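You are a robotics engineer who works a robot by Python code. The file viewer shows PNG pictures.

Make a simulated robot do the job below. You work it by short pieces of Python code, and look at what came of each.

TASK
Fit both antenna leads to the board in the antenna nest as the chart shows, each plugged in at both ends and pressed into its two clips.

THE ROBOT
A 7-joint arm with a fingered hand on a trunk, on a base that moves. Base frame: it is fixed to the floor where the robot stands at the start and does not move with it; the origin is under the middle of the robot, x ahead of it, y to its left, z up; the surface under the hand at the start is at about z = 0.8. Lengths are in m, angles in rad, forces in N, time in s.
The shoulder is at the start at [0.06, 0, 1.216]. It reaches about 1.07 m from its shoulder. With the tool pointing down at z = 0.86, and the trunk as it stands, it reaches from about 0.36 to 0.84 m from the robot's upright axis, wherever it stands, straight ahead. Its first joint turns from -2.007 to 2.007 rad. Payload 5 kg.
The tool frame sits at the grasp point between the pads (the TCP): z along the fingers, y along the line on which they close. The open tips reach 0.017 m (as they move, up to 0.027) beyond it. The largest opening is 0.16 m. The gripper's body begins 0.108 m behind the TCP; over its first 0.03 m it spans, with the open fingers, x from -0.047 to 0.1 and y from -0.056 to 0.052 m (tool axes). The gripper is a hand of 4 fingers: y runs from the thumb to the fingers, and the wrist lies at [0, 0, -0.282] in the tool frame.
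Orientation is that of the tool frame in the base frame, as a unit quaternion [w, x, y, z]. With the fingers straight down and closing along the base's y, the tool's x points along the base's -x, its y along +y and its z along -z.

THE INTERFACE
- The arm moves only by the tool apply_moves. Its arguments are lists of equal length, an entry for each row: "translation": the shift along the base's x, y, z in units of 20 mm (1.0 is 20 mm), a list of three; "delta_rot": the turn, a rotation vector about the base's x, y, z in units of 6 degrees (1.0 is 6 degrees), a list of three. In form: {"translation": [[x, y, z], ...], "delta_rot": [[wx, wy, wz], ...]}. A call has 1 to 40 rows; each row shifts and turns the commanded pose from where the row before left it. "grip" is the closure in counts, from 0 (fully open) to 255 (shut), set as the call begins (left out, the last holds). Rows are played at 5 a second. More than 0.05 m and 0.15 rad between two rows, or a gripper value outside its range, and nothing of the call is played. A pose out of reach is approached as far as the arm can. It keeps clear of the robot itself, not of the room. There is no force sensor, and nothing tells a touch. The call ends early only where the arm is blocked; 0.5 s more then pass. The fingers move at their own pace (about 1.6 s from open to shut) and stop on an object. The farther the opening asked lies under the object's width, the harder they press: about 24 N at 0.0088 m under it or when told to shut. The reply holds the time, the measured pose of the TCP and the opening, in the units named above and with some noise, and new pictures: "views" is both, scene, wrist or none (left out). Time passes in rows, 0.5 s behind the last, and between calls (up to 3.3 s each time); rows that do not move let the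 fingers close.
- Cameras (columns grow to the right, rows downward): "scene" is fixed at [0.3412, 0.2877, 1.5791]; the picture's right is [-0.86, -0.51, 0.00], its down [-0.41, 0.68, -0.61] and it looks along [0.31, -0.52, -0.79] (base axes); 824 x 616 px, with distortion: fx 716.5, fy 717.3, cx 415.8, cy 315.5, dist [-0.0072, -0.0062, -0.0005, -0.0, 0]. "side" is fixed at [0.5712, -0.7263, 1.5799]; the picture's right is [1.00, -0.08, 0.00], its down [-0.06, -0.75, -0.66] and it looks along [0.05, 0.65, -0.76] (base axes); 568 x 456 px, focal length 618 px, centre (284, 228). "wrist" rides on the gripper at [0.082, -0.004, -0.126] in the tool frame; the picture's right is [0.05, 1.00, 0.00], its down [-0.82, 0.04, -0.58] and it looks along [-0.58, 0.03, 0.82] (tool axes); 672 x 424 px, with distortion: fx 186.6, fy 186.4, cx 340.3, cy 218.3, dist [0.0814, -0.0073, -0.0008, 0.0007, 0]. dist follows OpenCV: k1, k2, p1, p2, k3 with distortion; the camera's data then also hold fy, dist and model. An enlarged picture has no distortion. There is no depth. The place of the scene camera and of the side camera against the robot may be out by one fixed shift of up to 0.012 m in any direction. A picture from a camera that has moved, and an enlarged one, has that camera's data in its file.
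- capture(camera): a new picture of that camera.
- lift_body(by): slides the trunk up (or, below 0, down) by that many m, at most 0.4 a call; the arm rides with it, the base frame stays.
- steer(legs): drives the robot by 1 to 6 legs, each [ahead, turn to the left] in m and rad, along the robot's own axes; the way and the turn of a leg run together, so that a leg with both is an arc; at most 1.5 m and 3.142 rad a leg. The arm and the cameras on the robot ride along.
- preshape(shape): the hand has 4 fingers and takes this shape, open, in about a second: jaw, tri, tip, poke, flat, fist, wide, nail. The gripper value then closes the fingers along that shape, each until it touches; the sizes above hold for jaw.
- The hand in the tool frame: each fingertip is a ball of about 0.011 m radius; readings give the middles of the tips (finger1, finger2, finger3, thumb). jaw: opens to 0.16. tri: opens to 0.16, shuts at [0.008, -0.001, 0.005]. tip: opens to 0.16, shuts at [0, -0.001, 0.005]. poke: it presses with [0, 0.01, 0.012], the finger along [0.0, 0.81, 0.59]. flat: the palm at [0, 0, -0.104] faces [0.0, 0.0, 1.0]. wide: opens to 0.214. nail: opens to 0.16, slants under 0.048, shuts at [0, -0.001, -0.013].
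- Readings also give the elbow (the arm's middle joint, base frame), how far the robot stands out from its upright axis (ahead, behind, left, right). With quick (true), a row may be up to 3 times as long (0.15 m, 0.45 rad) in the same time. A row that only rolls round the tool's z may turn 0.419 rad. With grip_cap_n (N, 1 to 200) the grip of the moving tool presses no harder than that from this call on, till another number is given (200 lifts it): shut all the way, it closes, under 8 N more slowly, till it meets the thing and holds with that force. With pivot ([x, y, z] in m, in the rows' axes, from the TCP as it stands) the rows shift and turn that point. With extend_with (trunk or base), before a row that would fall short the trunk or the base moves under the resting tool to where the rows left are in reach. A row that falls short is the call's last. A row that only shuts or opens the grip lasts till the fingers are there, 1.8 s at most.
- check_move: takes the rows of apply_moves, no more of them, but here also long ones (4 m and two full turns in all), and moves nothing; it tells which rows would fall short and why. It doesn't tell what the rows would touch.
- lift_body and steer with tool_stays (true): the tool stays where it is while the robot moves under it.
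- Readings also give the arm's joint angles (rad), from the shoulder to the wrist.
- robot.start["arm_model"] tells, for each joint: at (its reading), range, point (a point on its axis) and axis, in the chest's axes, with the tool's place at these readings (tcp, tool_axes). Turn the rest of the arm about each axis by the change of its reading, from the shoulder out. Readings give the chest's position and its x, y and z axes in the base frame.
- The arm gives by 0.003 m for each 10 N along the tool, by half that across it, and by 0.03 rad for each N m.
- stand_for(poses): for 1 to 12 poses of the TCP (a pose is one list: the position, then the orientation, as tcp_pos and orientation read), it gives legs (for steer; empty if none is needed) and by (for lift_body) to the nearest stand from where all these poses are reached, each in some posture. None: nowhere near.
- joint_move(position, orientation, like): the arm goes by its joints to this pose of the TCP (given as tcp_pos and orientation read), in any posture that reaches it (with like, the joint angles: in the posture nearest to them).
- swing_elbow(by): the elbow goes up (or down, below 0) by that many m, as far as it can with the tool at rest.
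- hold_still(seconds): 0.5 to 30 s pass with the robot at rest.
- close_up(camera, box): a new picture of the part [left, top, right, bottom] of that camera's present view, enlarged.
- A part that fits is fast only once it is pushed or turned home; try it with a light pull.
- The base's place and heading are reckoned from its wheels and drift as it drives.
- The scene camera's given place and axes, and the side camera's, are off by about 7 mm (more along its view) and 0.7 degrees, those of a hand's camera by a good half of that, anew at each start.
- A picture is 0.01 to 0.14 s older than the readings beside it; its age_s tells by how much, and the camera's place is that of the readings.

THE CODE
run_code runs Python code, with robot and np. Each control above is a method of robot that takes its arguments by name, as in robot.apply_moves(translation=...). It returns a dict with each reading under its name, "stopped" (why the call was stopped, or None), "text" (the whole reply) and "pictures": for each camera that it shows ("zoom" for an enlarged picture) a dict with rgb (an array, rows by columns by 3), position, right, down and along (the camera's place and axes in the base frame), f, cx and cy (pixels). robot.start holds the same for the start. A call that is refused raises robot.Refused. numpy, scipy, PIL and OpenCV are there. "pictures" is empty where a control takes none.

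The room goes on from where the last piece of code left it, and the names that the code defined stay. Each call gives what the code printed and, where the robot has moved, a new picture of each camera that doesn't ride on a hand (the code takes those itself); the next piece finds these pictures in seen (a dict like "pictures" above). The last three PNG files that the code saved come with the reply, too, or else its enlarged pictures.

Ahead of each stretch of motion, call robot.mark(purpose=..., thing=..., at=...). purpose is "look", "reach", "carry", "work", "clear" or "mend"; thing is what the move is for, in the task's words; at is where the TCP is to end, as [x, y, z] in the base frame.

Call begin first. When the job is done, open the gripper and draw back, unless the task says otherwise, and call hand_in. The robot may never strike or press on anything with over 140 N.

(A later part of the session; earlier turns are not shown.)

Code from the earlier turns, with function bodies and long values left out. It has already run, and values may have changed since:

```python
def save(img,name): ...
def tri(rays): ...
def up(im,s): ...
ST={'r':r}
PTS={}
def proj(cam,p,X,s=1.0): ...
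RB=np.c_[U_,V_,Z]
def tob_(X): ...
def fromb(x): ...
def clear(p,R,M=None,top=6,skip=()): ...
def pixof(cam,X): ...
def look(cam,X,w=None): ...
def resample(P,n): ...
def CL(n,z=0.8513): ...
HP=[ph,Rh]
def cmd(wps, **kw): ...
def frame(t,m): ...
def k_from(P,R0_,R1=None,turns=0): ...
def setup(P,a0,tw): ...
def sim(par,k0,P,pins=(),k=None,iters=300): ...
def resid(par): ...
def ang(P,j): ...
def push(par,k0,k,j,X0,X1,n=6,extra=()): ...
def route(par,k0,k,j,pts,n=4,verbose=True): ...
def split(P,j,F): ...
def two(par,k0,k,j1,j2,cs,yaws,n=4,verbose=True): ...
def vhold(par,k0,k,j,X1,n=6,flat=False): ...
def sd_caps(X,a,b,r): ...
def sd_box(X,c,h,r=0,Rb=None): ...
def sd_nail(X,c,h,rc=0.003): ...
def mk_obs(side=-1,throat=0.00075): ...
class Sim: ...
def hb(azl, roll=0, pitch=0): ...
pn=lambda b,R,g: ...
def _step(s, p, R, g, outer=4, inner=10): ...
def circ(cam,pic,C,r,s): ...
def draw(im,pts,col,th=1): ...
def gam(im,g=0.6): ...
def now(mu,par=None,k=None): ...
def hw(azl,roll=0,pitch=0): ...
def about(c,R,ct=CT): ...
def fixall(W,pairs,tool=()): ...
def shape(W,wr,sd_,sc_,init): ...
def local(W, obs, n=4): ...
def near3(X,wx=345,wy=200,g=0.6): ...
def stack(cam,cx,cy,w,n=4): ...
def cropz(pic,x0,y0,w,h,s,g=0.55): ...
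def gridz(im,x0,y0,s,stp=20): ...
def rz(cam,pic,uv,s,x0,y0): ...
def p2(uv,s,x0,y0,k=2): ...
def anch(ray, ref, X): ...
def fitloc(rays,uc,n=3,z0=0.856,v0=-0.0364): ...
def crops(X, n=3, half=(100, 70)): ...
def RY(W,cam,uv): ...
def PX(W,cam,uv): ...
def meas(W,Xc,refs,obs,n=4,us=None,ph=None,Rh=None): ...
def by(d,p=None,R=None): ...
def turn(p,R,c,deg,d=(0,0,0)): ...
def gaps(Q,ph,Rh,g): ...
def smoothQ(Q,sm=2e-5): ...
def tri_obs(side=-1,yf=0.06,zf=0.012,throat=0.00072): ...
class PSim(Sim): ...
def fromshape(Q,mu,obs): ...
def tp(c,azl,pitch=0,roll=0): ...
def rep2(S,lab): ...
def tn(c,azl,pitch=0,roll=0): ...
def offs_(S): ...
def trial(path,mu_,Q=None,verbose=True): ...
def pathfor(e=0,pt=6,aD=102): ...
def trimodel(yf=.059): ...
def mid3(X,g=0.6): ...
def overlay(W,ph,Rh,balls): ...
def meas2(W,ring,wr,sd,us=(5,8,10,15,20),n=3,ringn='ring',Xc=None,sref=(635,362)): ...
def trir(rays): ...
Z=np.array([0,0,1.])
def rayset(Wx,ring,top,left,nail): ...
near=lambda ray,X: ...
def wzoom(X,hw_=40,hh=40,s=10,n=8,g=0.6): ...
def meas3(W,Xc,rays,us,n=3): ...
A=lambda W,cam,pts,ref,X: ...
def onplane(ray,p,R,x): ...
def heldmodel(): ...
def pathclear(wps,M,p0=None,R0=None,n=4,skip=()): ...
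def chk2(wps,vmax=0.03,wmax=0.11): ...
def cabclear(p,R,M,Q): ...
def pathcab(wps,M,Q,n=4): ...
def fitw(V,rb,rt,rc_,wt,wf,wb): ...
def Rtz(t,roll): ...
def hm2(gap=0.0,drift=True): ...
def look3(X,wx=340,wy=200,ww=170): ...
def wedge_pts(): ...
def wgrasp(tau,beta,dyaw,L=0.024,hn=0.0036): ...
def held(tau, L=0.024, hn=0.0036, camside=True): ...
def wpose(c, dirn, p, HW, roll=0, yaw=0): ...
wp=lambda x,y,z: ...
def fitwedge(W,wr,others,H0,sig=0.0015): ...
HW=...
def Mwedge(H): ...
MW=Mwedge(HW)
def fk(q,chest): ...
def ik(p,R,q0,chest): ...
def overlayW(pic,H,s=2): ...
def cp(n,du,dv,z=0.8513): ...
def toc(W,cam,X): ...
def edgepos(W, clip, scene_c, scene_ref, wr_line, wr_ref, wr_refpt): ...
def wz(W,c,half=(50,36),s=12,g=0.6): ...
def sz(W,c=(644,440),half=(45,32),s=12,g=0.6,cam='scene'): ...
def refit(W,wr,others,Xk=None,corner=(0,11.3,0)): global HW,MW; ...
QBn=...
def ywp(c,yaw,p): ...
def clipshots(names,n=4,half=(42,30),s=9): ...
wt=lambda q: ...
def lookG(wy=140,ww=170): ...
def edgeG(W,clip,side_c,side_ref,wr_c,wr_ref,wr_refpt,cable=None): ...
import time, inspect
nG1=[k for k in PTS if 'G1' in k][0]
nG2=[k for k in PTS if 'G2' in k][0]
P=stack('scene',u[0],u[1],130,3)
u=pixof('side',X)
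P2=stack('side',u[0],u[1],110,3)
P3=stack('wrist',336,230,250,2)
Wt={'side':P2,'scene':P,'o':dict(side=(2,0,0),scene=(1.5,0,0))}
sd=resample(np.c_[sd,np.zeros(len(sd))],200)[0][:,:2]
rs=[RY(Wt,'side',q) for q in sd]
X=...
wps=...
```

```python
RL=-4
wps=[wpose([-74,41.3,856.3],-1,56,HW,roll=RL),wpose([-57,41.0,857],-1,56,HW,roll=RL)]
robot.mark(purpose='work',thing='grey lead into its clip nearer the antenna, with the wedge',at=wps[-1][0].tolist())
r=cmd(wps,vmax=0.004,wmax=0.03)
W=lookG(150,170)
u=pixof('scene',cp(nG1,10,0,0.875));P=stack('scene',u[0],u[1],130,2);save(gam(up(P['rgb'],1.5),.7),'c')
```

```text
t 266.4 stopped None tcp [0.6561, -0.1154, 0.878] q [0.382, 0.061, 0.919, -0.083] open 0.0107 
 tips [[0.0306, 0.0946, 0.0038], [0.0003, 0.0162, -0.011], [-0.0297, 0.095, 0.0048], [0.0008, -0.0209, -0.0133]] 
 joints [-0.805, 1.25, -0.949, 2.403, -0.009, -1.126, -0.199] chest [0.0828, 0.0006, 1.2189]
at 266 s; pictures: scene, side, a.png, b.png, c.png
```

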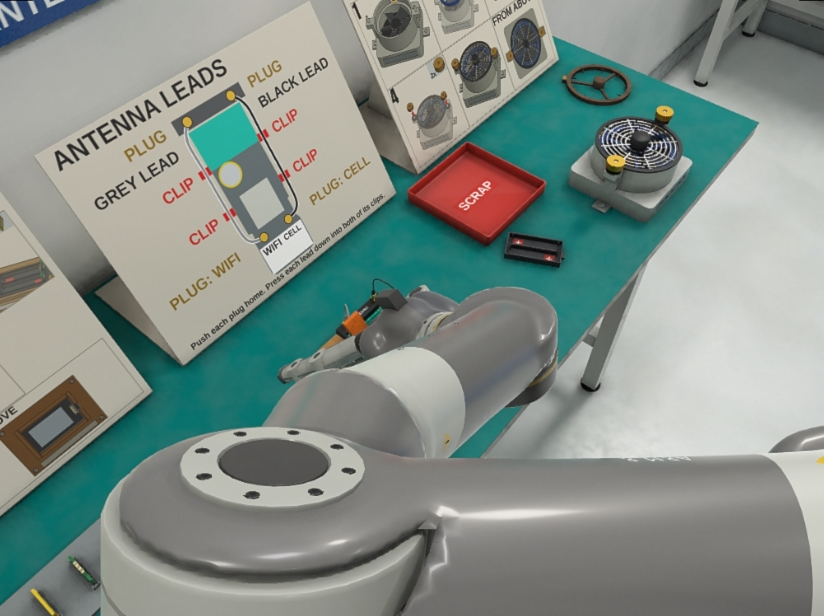

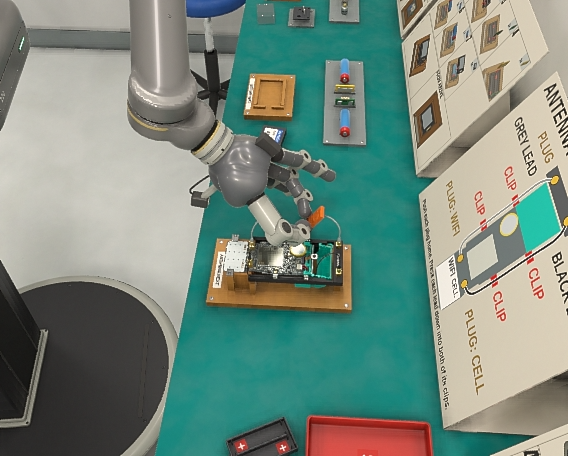

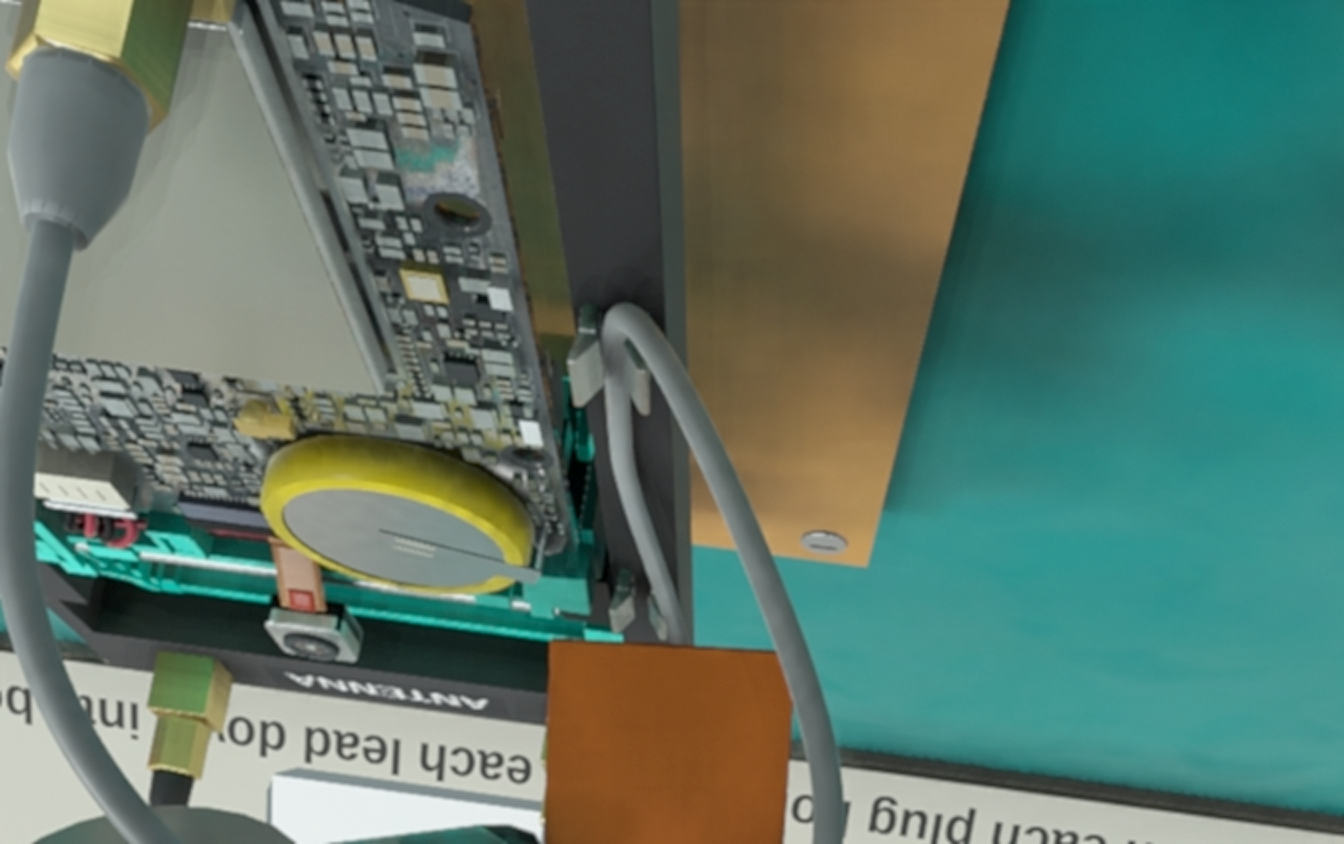

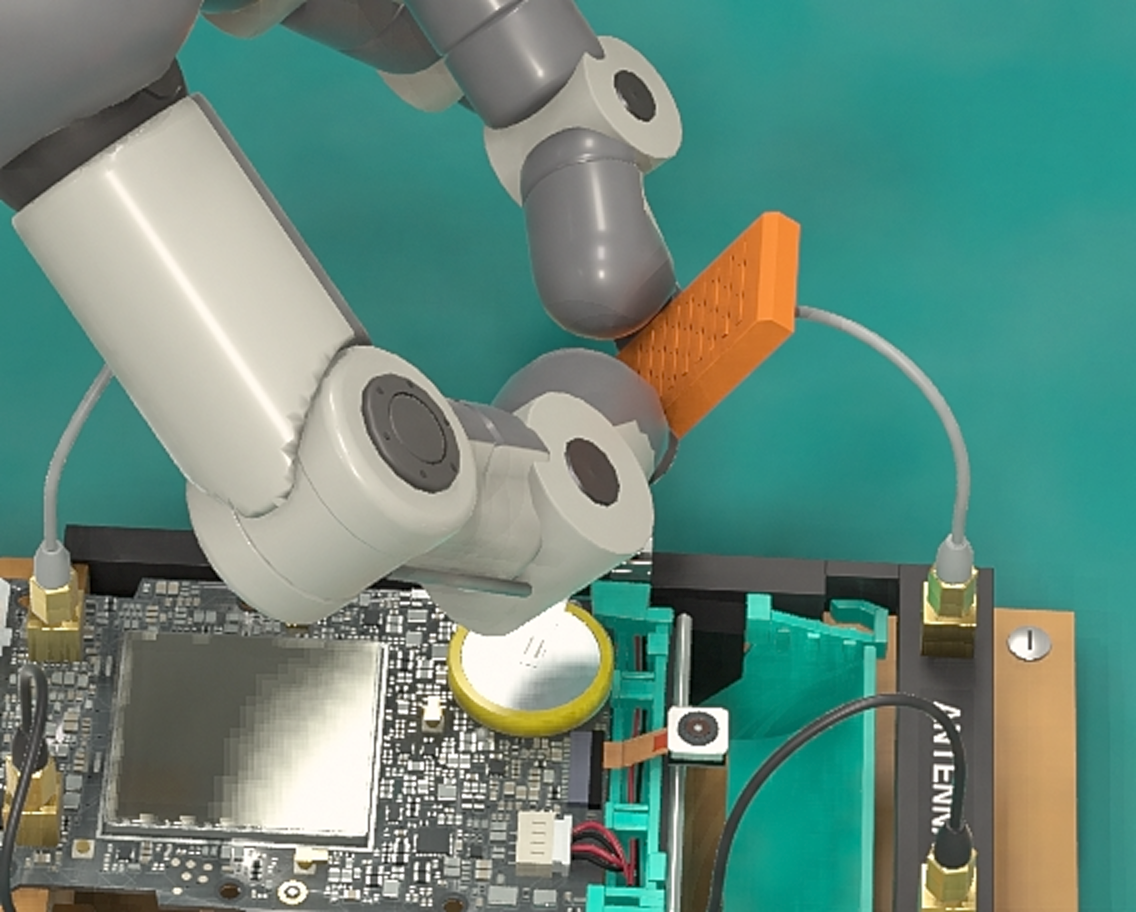

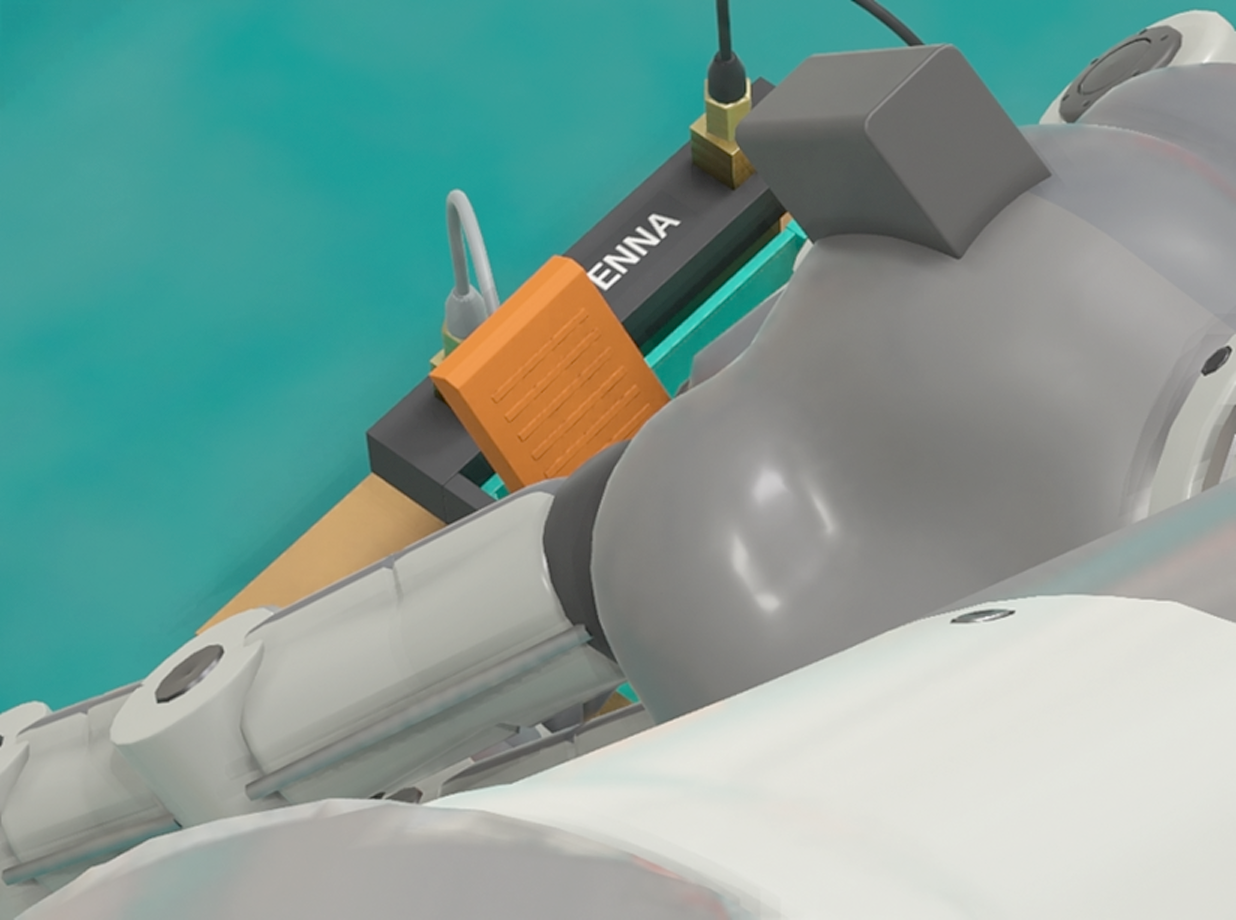

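```python
XG1c=CL(nG1)
P3=stack('wrist',336,170,112,4);Wk={'tips':P3,'pose':ST['r']}
c=proj('wrist',P3,XG1c)[0];print(c)
x0,y0=int(c[0]-90),int(c[1]-60);save(cropz(P3,x0,y0,150,100,8,0.6),'a');print(x0,y0)
c=proj('side',P2,XG1c)[0];print(c);x1,y1=int(c[0]-50),int(c[1]-25);save(cropz(P2,x1,y1,130,90,9,0.6),'b');print(x1,y1)
```

```text
[304.1202 253.6885]
214 193
[281.7915 280.152 ]
231 255
at 266 s; pictures: a.png, b.png
```

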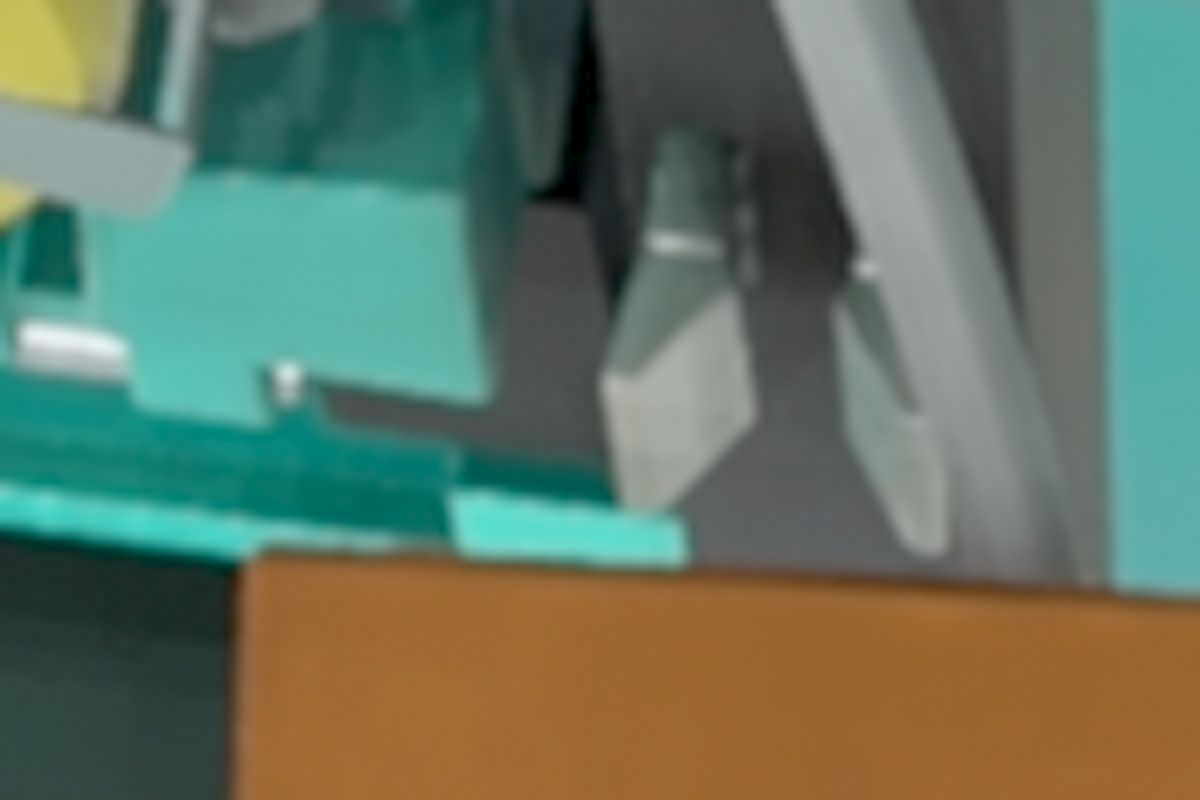

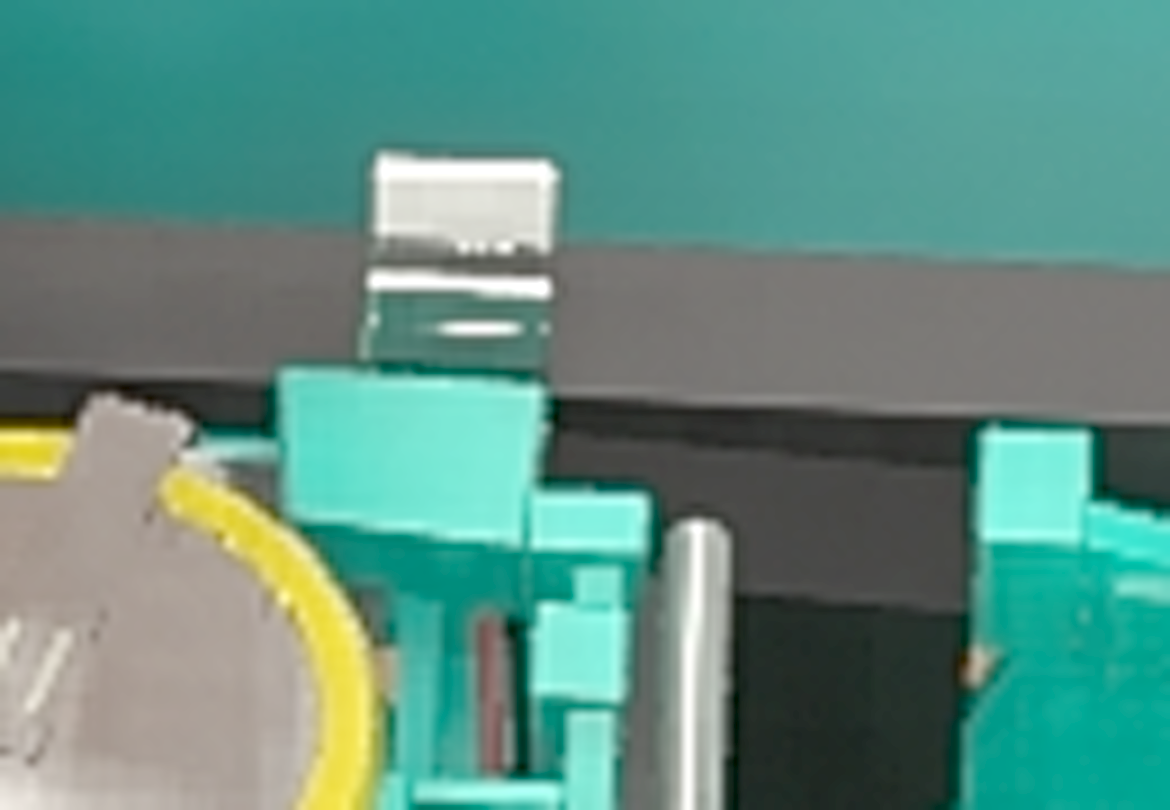

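```python
Wk={'tips':P3,'side':P2,'o':dict(wrist=(8,214,193),side=(9,231,255))}
pairs=dict(lipIn_far=((635,515),(552,288)),lipIn_near=((603,375),(370,278)),lipOut_far=((930,553),(557,168)),lipOut_near=((915,417),(377,160)),
 blk_far=((490,403),(545,385)),blk_near=((465,192),(280,368)),small_out=((270,428),(652,492)),small_in=((135,408),(648,555)),far_piece=((683,517),(980,425)),tab=((192,152),(100,395)))
wref=np.mean([pairs[k][0] for k in list(pairs)[:4]],0);sref=np.mean([pairs[k][1] for k in list(pairs)[:4]],0)
for k,(a,b) in pairs.items():
    X,e=tri([anch(RY(Wk,'wrist',a),RY(Wk,'wrist',wref),XG1c),anch(RY(Wk,'side',b),RY(Wk,'side',sref),XG1c)]);print(k,(tob_(X)*1000).round(1),np.round(np.array(e)*1000,2))
# edge corner and lead, taking the edge's u from the commanded pose
for nm,a in(('corner',(242,553)),('lead',(1025,587))):
    o,d=anch(RY(Wk,'wrist',a),RY(Wk,'wrist',wref),XG1c);Y=o+d*((fromb([-0.057,0,0.85])-o)@RB[:,0])/(d@RB[:,0]);print(nm,(tob_(Y)*1000).round(1))
```

```text
lipIn_far [-44.1  34.3 851.3] [0.06 0.06]
lipIn_near [-50.1  34.2 851.3] [0.05 0.05]
lipOut_far [-44.1  39.5 851.3] [0.03 0.03]
lipOut_near [-50.1  39.4 851.3] [0.01 0.01]
blk_far [-44.2  31.5 849.7] [0.08 0.08]
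blk_near [-52.9  31.8 849.6] [0.06 0.06]
small_out [-40.5  27.3 849.3] [0.02 0.02]
small_in [-40.5  24.9 849.2] [0.08 0.08]
far_piece [-29.8  33.6 845.9] [0.05 0.05]
tab [-58.8  28.3 851.9] [0.05 0.05]
corner [-57.   29.9 857.7]
lead [-57.   42.1 856.5]
at 266 s; pictures: none, as the robot has not moved
```

```python
RL=-8
wps=[wpose([-54.5,36.0,856.5],-1,56,HW,roll=-6),wpose([-48,35.8,854.8],-1,56,HW,roll=RL),wpose([-42.3,35.8,853.8],-1,56,HW,roll=RL)]
for w in wps: print(clear(w[0],w[1],MW,top=4,skip=('orange',)),cabclear(w[0],w[1],MW,QBn))
r=cmd(wps,vmax=0.003,wmax=0.02)
def lookG1(n=3):
    P3=stack('wrist',336,165,112,n);Xe=HP[0]+HP[1]@HW[0];Wk={'tips':P3,'pose':ST['r']}
    c=proj('wrist',P3,XG1c)[0];x0,y0=int(c[0]-90),int(c[1]-60);save(cropz(P3,x0,y0,150,100,8,0.6),'a')
    Wk['side']=look('side',Xe+Z*0.01,110);save(gam(up(Wk['side']['rgb'],2),.8),'b')
    Wk['o']=dict(wrist=(8,x0,y0),side=(2,0,0));Wk['wide']=stack('wrist',336,150,190,1);save(gam(up(Wk['wide']['rgb'],2),.8),'c');return Wk
W=lookG1()
```

```text
[(5.4, 'wedge', 'coin'), (22.7, 'tnail', 'coin'), (24.5, 'fnail', 'clipG1'), (24.7, 'ttip', 'coin')] (34.5, 'tdip')
[(2.9, 'wedge', 'clipG1'), (22.4, 'tnail', 'coin'), (23.1, 'fnail', 'clipG1'), (23.6, 'park1d', 'table')] (31.5, 'tdip')
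[(2.6, 'wedge', 'clipG1'), (22.6, 'park1d', 'table'), (22.8, 'tnail', 'teal'), (23.5, 'ttip', 'coin')] (28.2, 'tdip')
t 268.2 stopped None tcp [0.67, -0.1212, 0.8763] q [0.383, 0.046, 0.916, -0.113] open 0.0107 
 tips [[0.0306, 0.0946, 0.0038], [0.0003, 0.0162, -0.011], [-0.0297, 0.095, 0.0048], [0.0008, -0.0209, -0.0133]] 
 joints [-0.836, 1.292, -0.963, 2.361, -0.003, -1.045, -0.232] chest [0.0829, 0.0006, 1.2189]
at 268 s; pictures: scene, side, a.png, b.png, c.png
```

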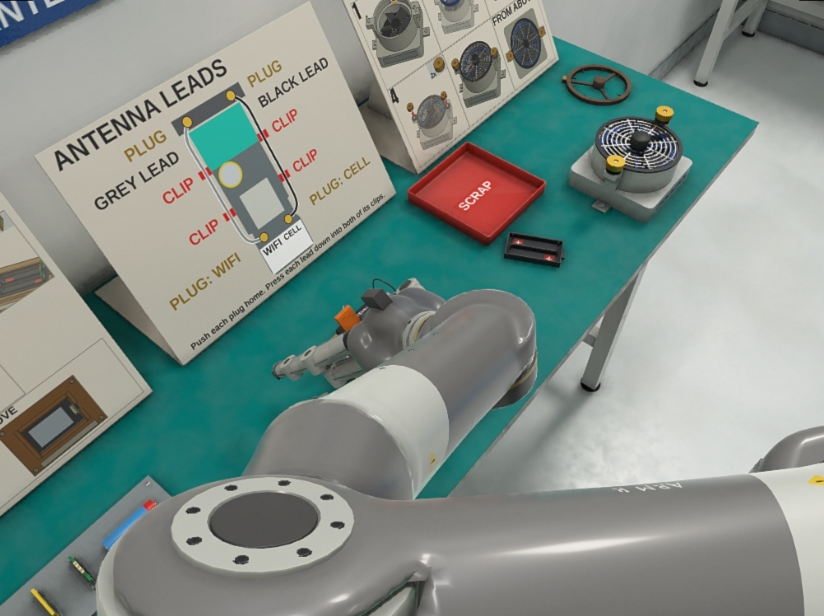

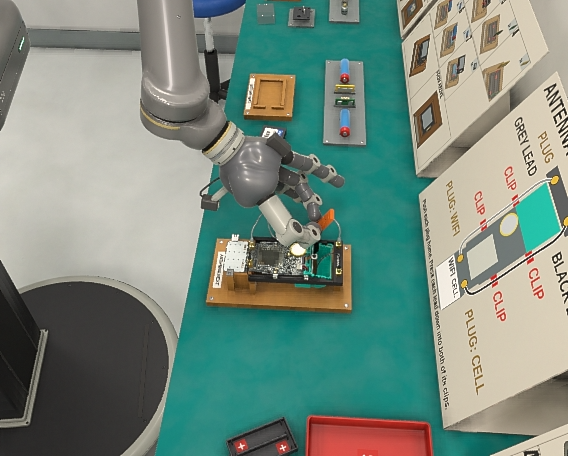

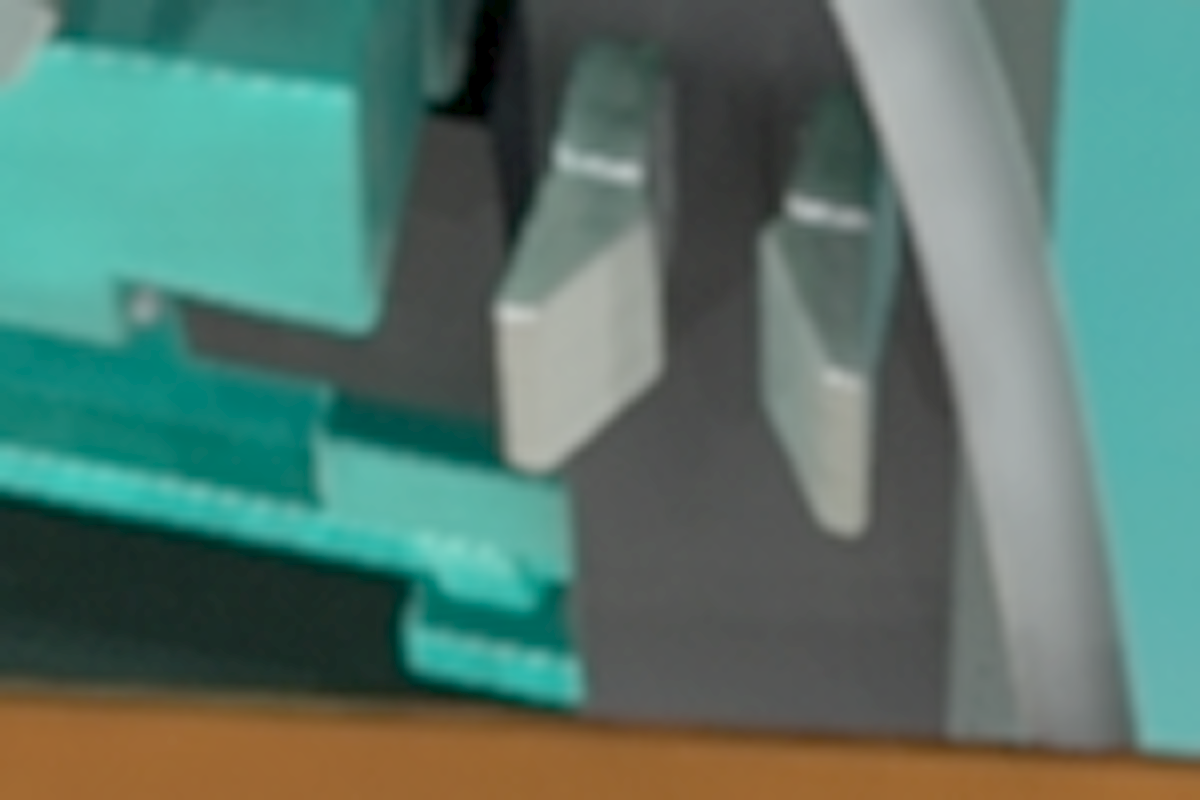

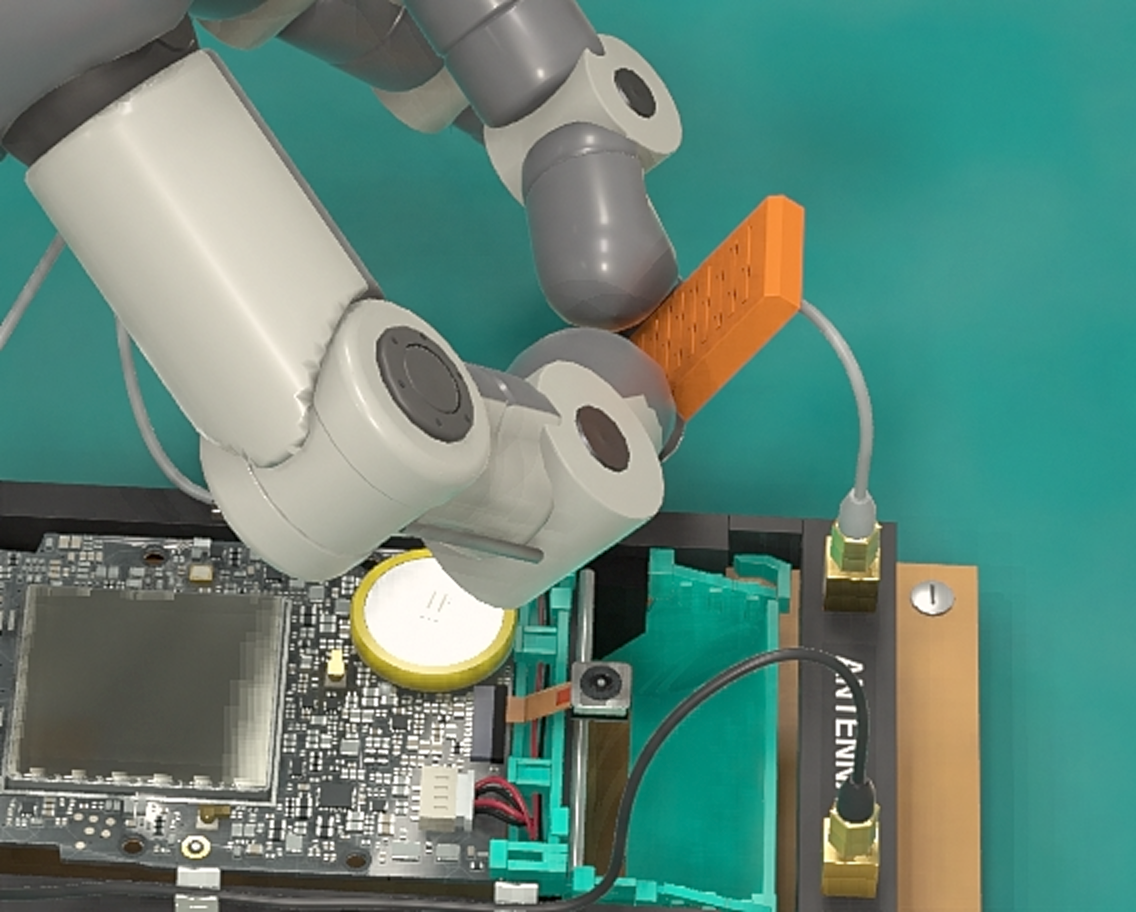

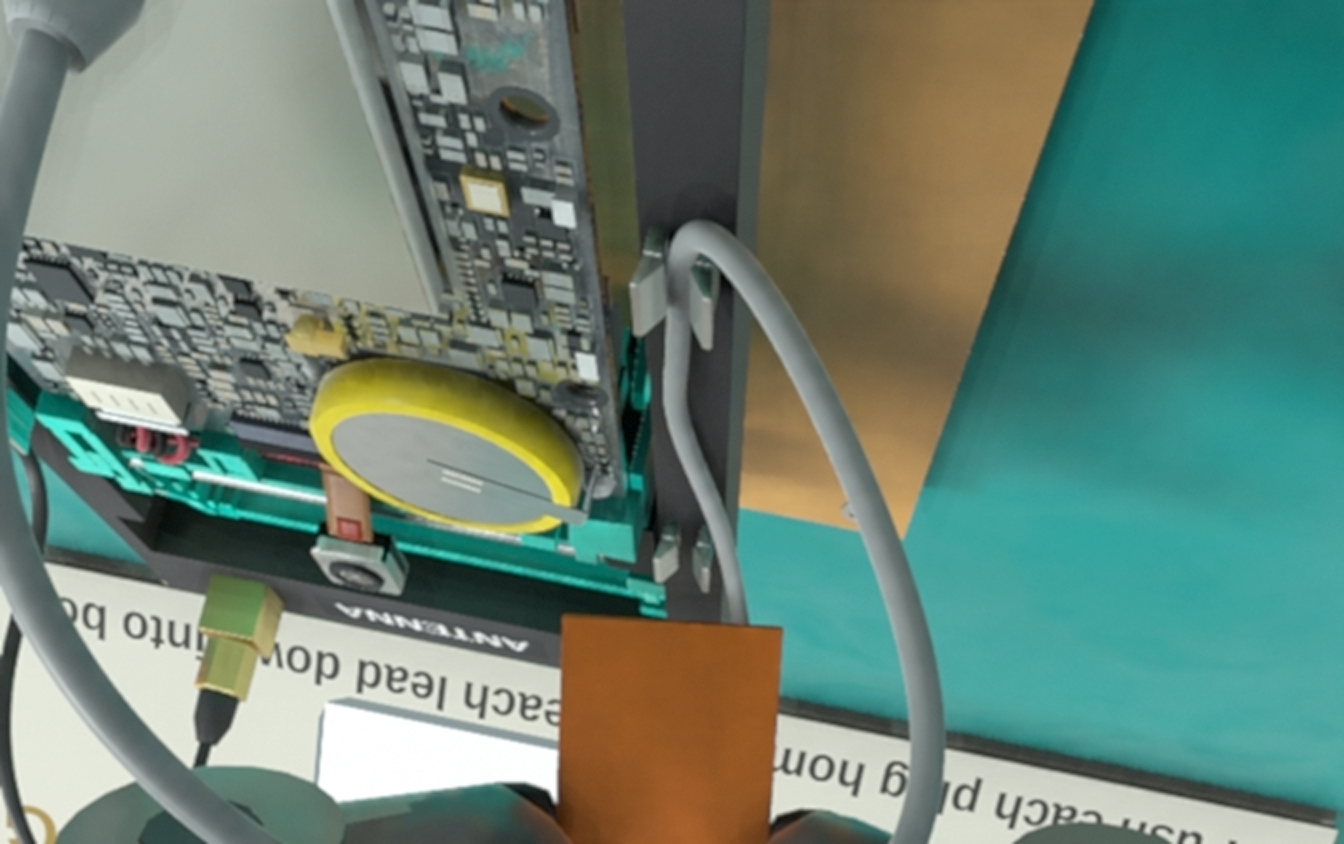

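```python
Pw=stack('wrist',345,205,190,3);save(gam(up(Pw['rgb'],2),.7),'a')
X=cp(nG1,35,0,0.885)
u=pixof('scene',X);P=stack('scene',u[0],u[1],130,3);save(gam(up(P['rgb'],1.5),.7),'b')
u=pixof('side',X);Ps=stack('side',u[0],u[1],90,3);save(gam(up(Ps['rgb'],2),.7),'c')
wref=np.mean([(535,470),(515,313),(843,535),(845,378)],0)
for nm,a,uu in(('lead',(1075,745),-42.3),('lead@clip',(1000,400),-47),('edge@lead',(1075,748),-42.3)):
    o,d=anch(RY(W,'wrist',a),RY(W,'wrist',wref),XG1c);Y=o+d*((fromb([uu/1000,0,0.85])-o)@RB[:,0])/(d@RB[:,0]);print(nm,(tob_(Y)*1000).round(1))
```

```text
lead [-42.3  43.4 853.2]
lead@clip [-47.   41.4 849.9]
edge@lead [-42.3  43.4 853.3]
at 268 s; pictures: a.png, b.png, c.png
```

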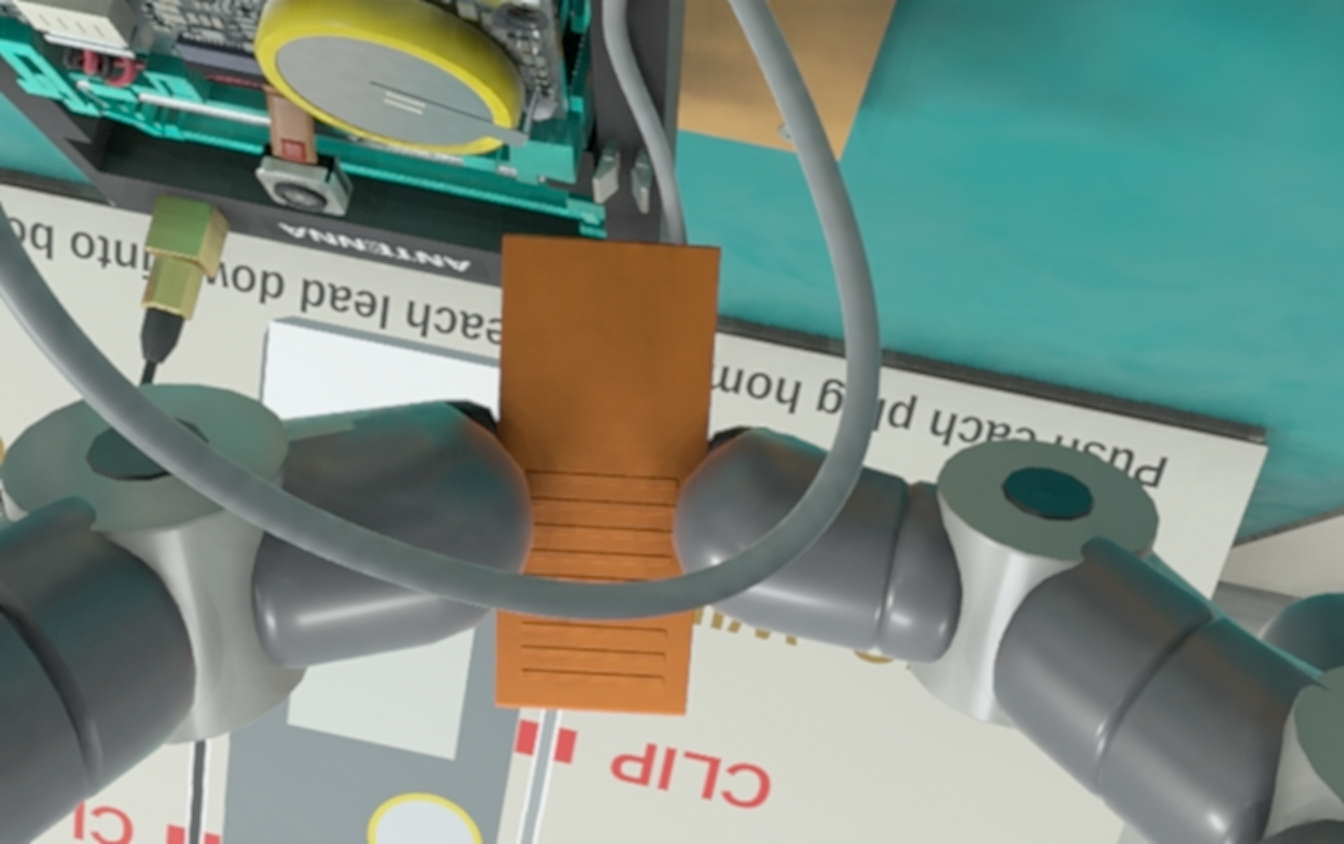

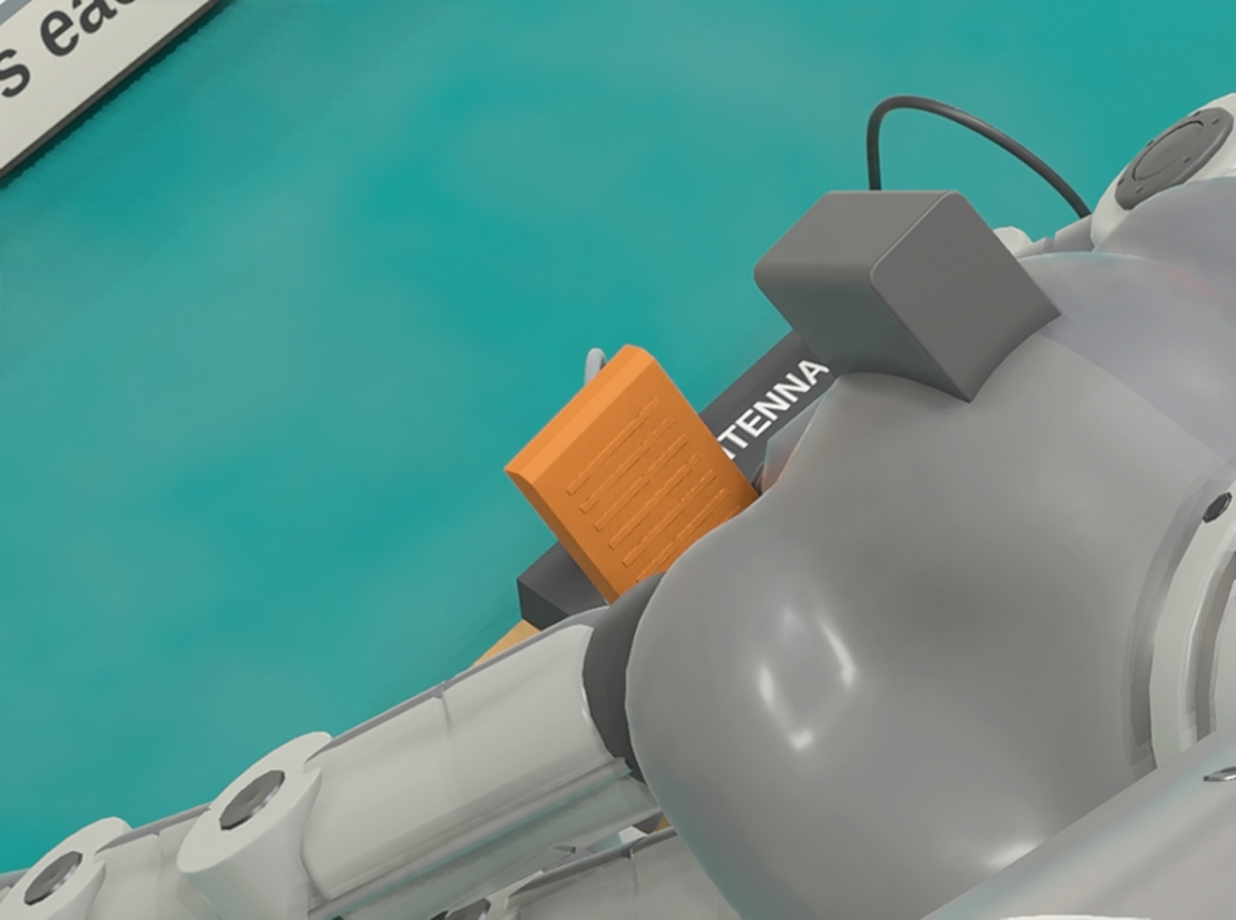

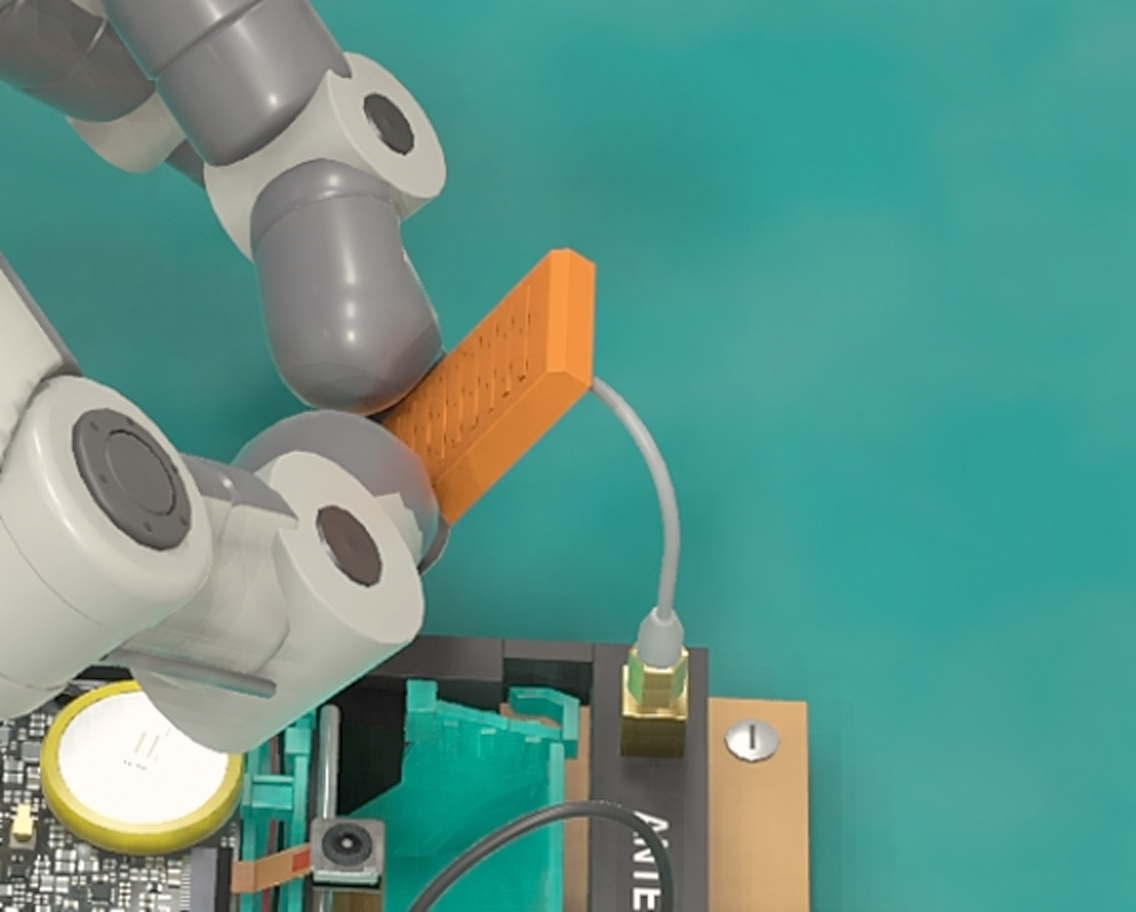

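```python
Wn={'tips':stack('wrist',325,180,260,2),'side':stack('side',pixof('side',cp(nG2,-15,0,0.885))[0],pixof('side',cp(nG2,-15,0,0.885))[1],90,2),'o':dict(wrist=(2,0,0),side=(2,0,0))}
save(gam(up(Wn['tips']['rgb'],2),.7),'a');save(gam(up(Wn['side']['rgb'],2),.7),'b')
```

```text
at 268 s; pictures: a.png, b.png
```

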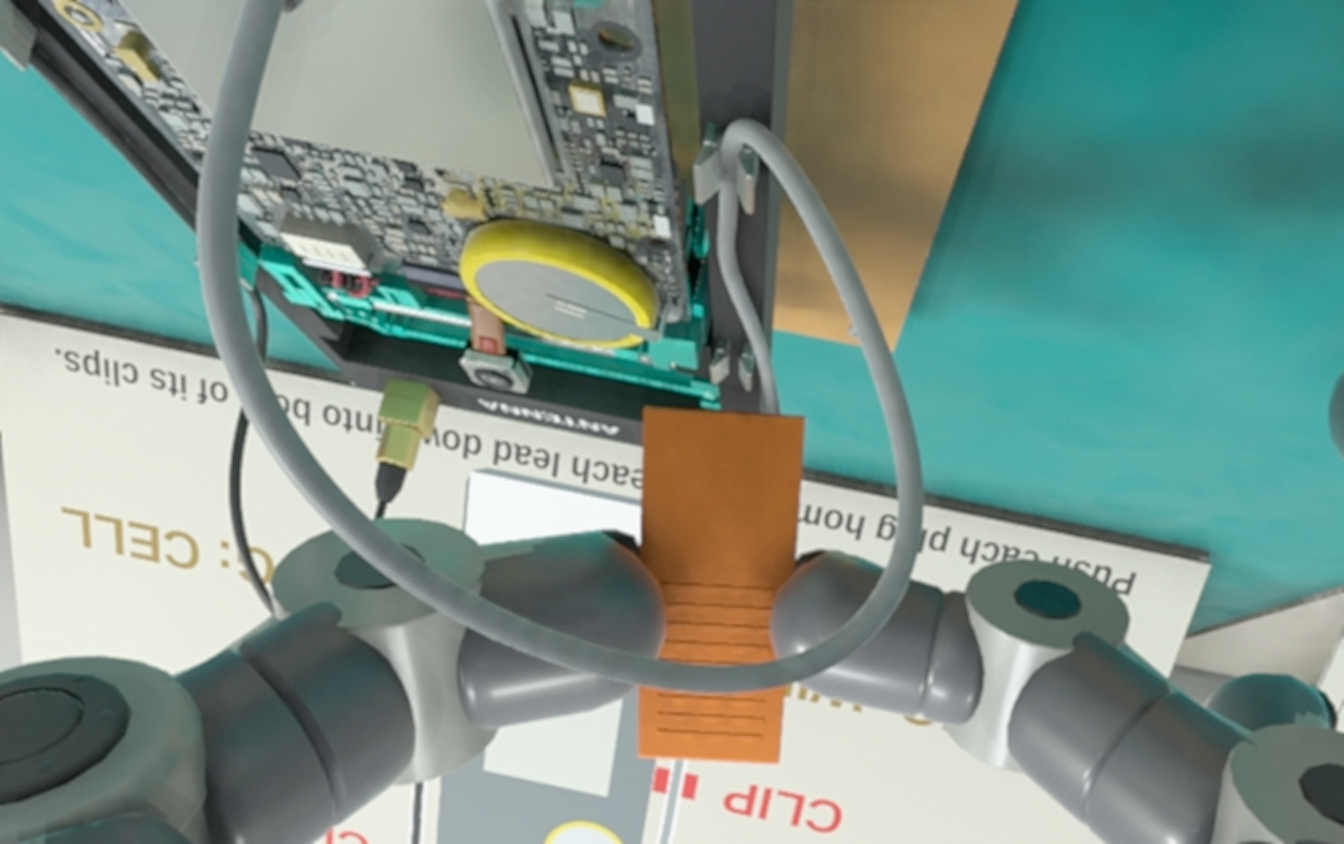

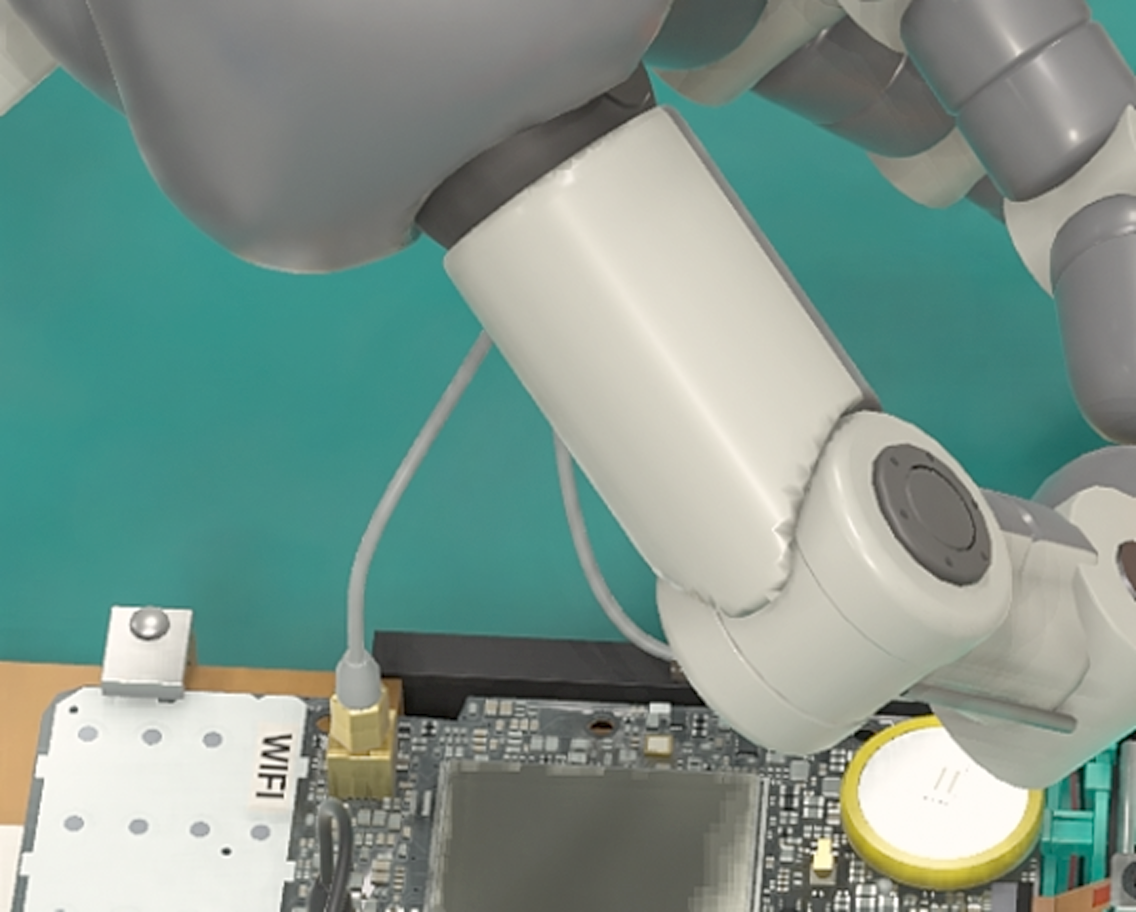

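```python
wr=np.array([(262,0),(228,130),(215,240),(235,350),(290,465),(380,555),(480,620),(600,665),(700,678),(790,670),(860,630),(900,560),(908,480),(885,380),(850,285),(800,195),(765,145),(745,130),(732,150),(728,200)],float)
wr=resample(np.c_[wr,np.zeros(len(wr))],300)[0][:,:2];rs=[RY(Wn,'wrist',q) for q in wr]
out=[]
for q,rng in [((356,640),(0,120)),((358,580),(0,120)),((385,510),(0,120)),((425,440),(0,140)),((485,340),(0,170)),((561,440),(170,290)),((570,510),(170,290)),((590,570),(170,295)),((625,625),(200,300)),((660,648),(200,300))]:
    r=RY(Wn,'side',q);best=min(((np.abs(tri([r,rs[i]])[1]).sum(),i) for i in range(*rng)))
    X,e=tri([r,rs[best[1]]]);print(q,wr[best[1]].round(),(tob_(X)*1000).round(1),round(best[0]*1000,2));out.append(tob_(X))
```

```text
(356, 640) [238.  91.] [-130.8   16.1  874. ] 0.04
(358, 580) [217. 267.] [-130.4   17.5  883.3] 0.03
(385, 510) [280. 450.] [-127.3   21.7  891.2] 0.08
(425, 440) [415. 581.] [-123.    28.7  896. ] 0.03
(485, 340) [672. 676.] [-117.2   43.3  897.8] 0.03
(561, 440) [875. 350.] [-109.4   51.7  871. ] 0.05
(570, 510) [833. 252.] [-108.1   47.3  863.4] 0.17
(590, 570) [794. 186.] [-105.5   43.2  857.1] 0.1
(625, 625) [728. 173.] [-100.8   37.1  854.2] 0.06
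(660, 648) [728. 167.] [-96.5  36.4 850.9] 0.03
at 268 s; pictures: none, as the robot has not moved
```

```python
QGn=np.array([(-131,17,870),(-130.4,17.5,883),(-127.3,21.7,891),(-123,28.7,896),(-117.2,43.3,897.8),(-113,52,891),(-110.5,54.5,881),(-109.4,51.7,871),(-108,47.3,863.4),(-105.5,43,857),(-100.8,38,852),(-96,36.9,849)])/1000
from scipy.optimize import least_squares
def wframe(pose):
    p,R=pose;e=tob_(p+R@HW[0])*1000;Rw=RB.T@R@HW[1];return e,Rw   # columns: toward thin end, edge dir, top normal
def rod(pose,L=141,N=34,P0=None,k=3.0):
    e,Rw=wframe(pose);ds=L/N
    a=np.array([-92,36.9,848.3]);b=np.array([0,26,870.])
    def pts(x): return np.vstack([a-[ds,0,0],a,x.reshape(-1,3),b,b-[0,0,ds]])
    def f(x):
        P=pts(x);d=np.diff(P,axis=0);l=np.linalg.norm(d,axis=1);t=d/l[:,None]
        r=[np.diff(t,axis=0).ravel(),(l[1:-1]-ds)*3]
        Q=np.vstack([P[2:-2],(P[2:-2]+P[1:-3])/2,(P[2:-2]*.75+P[1:-3]*.25),(P[2:-2]*.25+P[1:-3]*.75)])
        q=(Q-e)@Rw   # wedge: x<0, z>0
        hb=(Q[:,2]-e[2]);  # keep below edge/underside
        pen=np.where(q[:,0]<0,q[:,2]+0.6,0.6-np.hypot(q[:,0],np.minimum(q[:,2],0)))
        pen=np.where((q[:,0]>-58)&(q[:,2]<12),np.maximum(pen,0),0)
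        r+=[pen*0.15,np.maximum(847.3-P[2:-2,2],0)*0.5]
        return np.concatenate(r)
    s=least_squares(f,P0.ravel(),max_nfev=150);P=s.x.reshape(-1,3);return P,s.cost
C0=np.array([(-92,36.9,848.3),(-75,37,847.5),(-55,40,848),(-42,43.4,852),(-30,46,868),(-20,44,883),(-10,37,890),(-2,29,884),(0,26,870)],float)
C0r=resample(C0,35)[0][1:-1];print(np.linalg.norm(np.diff(resample(C0,35)[0],axis=0),axis=1).sum())
def vat(P,u): i=np.argmax(P[:,0]>u);s=(u-P[i-1,0])/(P[i,0]-P[i-1,0]);return (P[i-1]*(1-s)+P[i]*s)[1:].round(1)
t0=time.time()
for L in(130,136,141):
    P,c=rod((HP[0],HP[1]),L=L,P0=C0r);print(L,c,vat(P,-47),vat(P,-42.3),vat(P,-25),P[np.argmax(P[:,2])].round(1),time.time()-t0)
```

```text
132.7519818050991
130 0.34177743373123254 [ 47.5 849.7] [ 49.2 851.9] [ 52.8 871.8] [-10.5  41.2 885.3] 0.5316450595855713
136 0.3481787765765545 [ 48.8 849.6] [ 50.9 851.6] [ 56.4 870.9] [ -8.8  42.4 887.1] 0.8993723392486572
141 0.3519541223277965 [ 51.1 849.3] [ 53.5 851.3] [ 59.7 869.9] [ -7.7  43.6 888. ] 1.3043363094329834
at 268 s; pictures: none, as the robot has not moved
```

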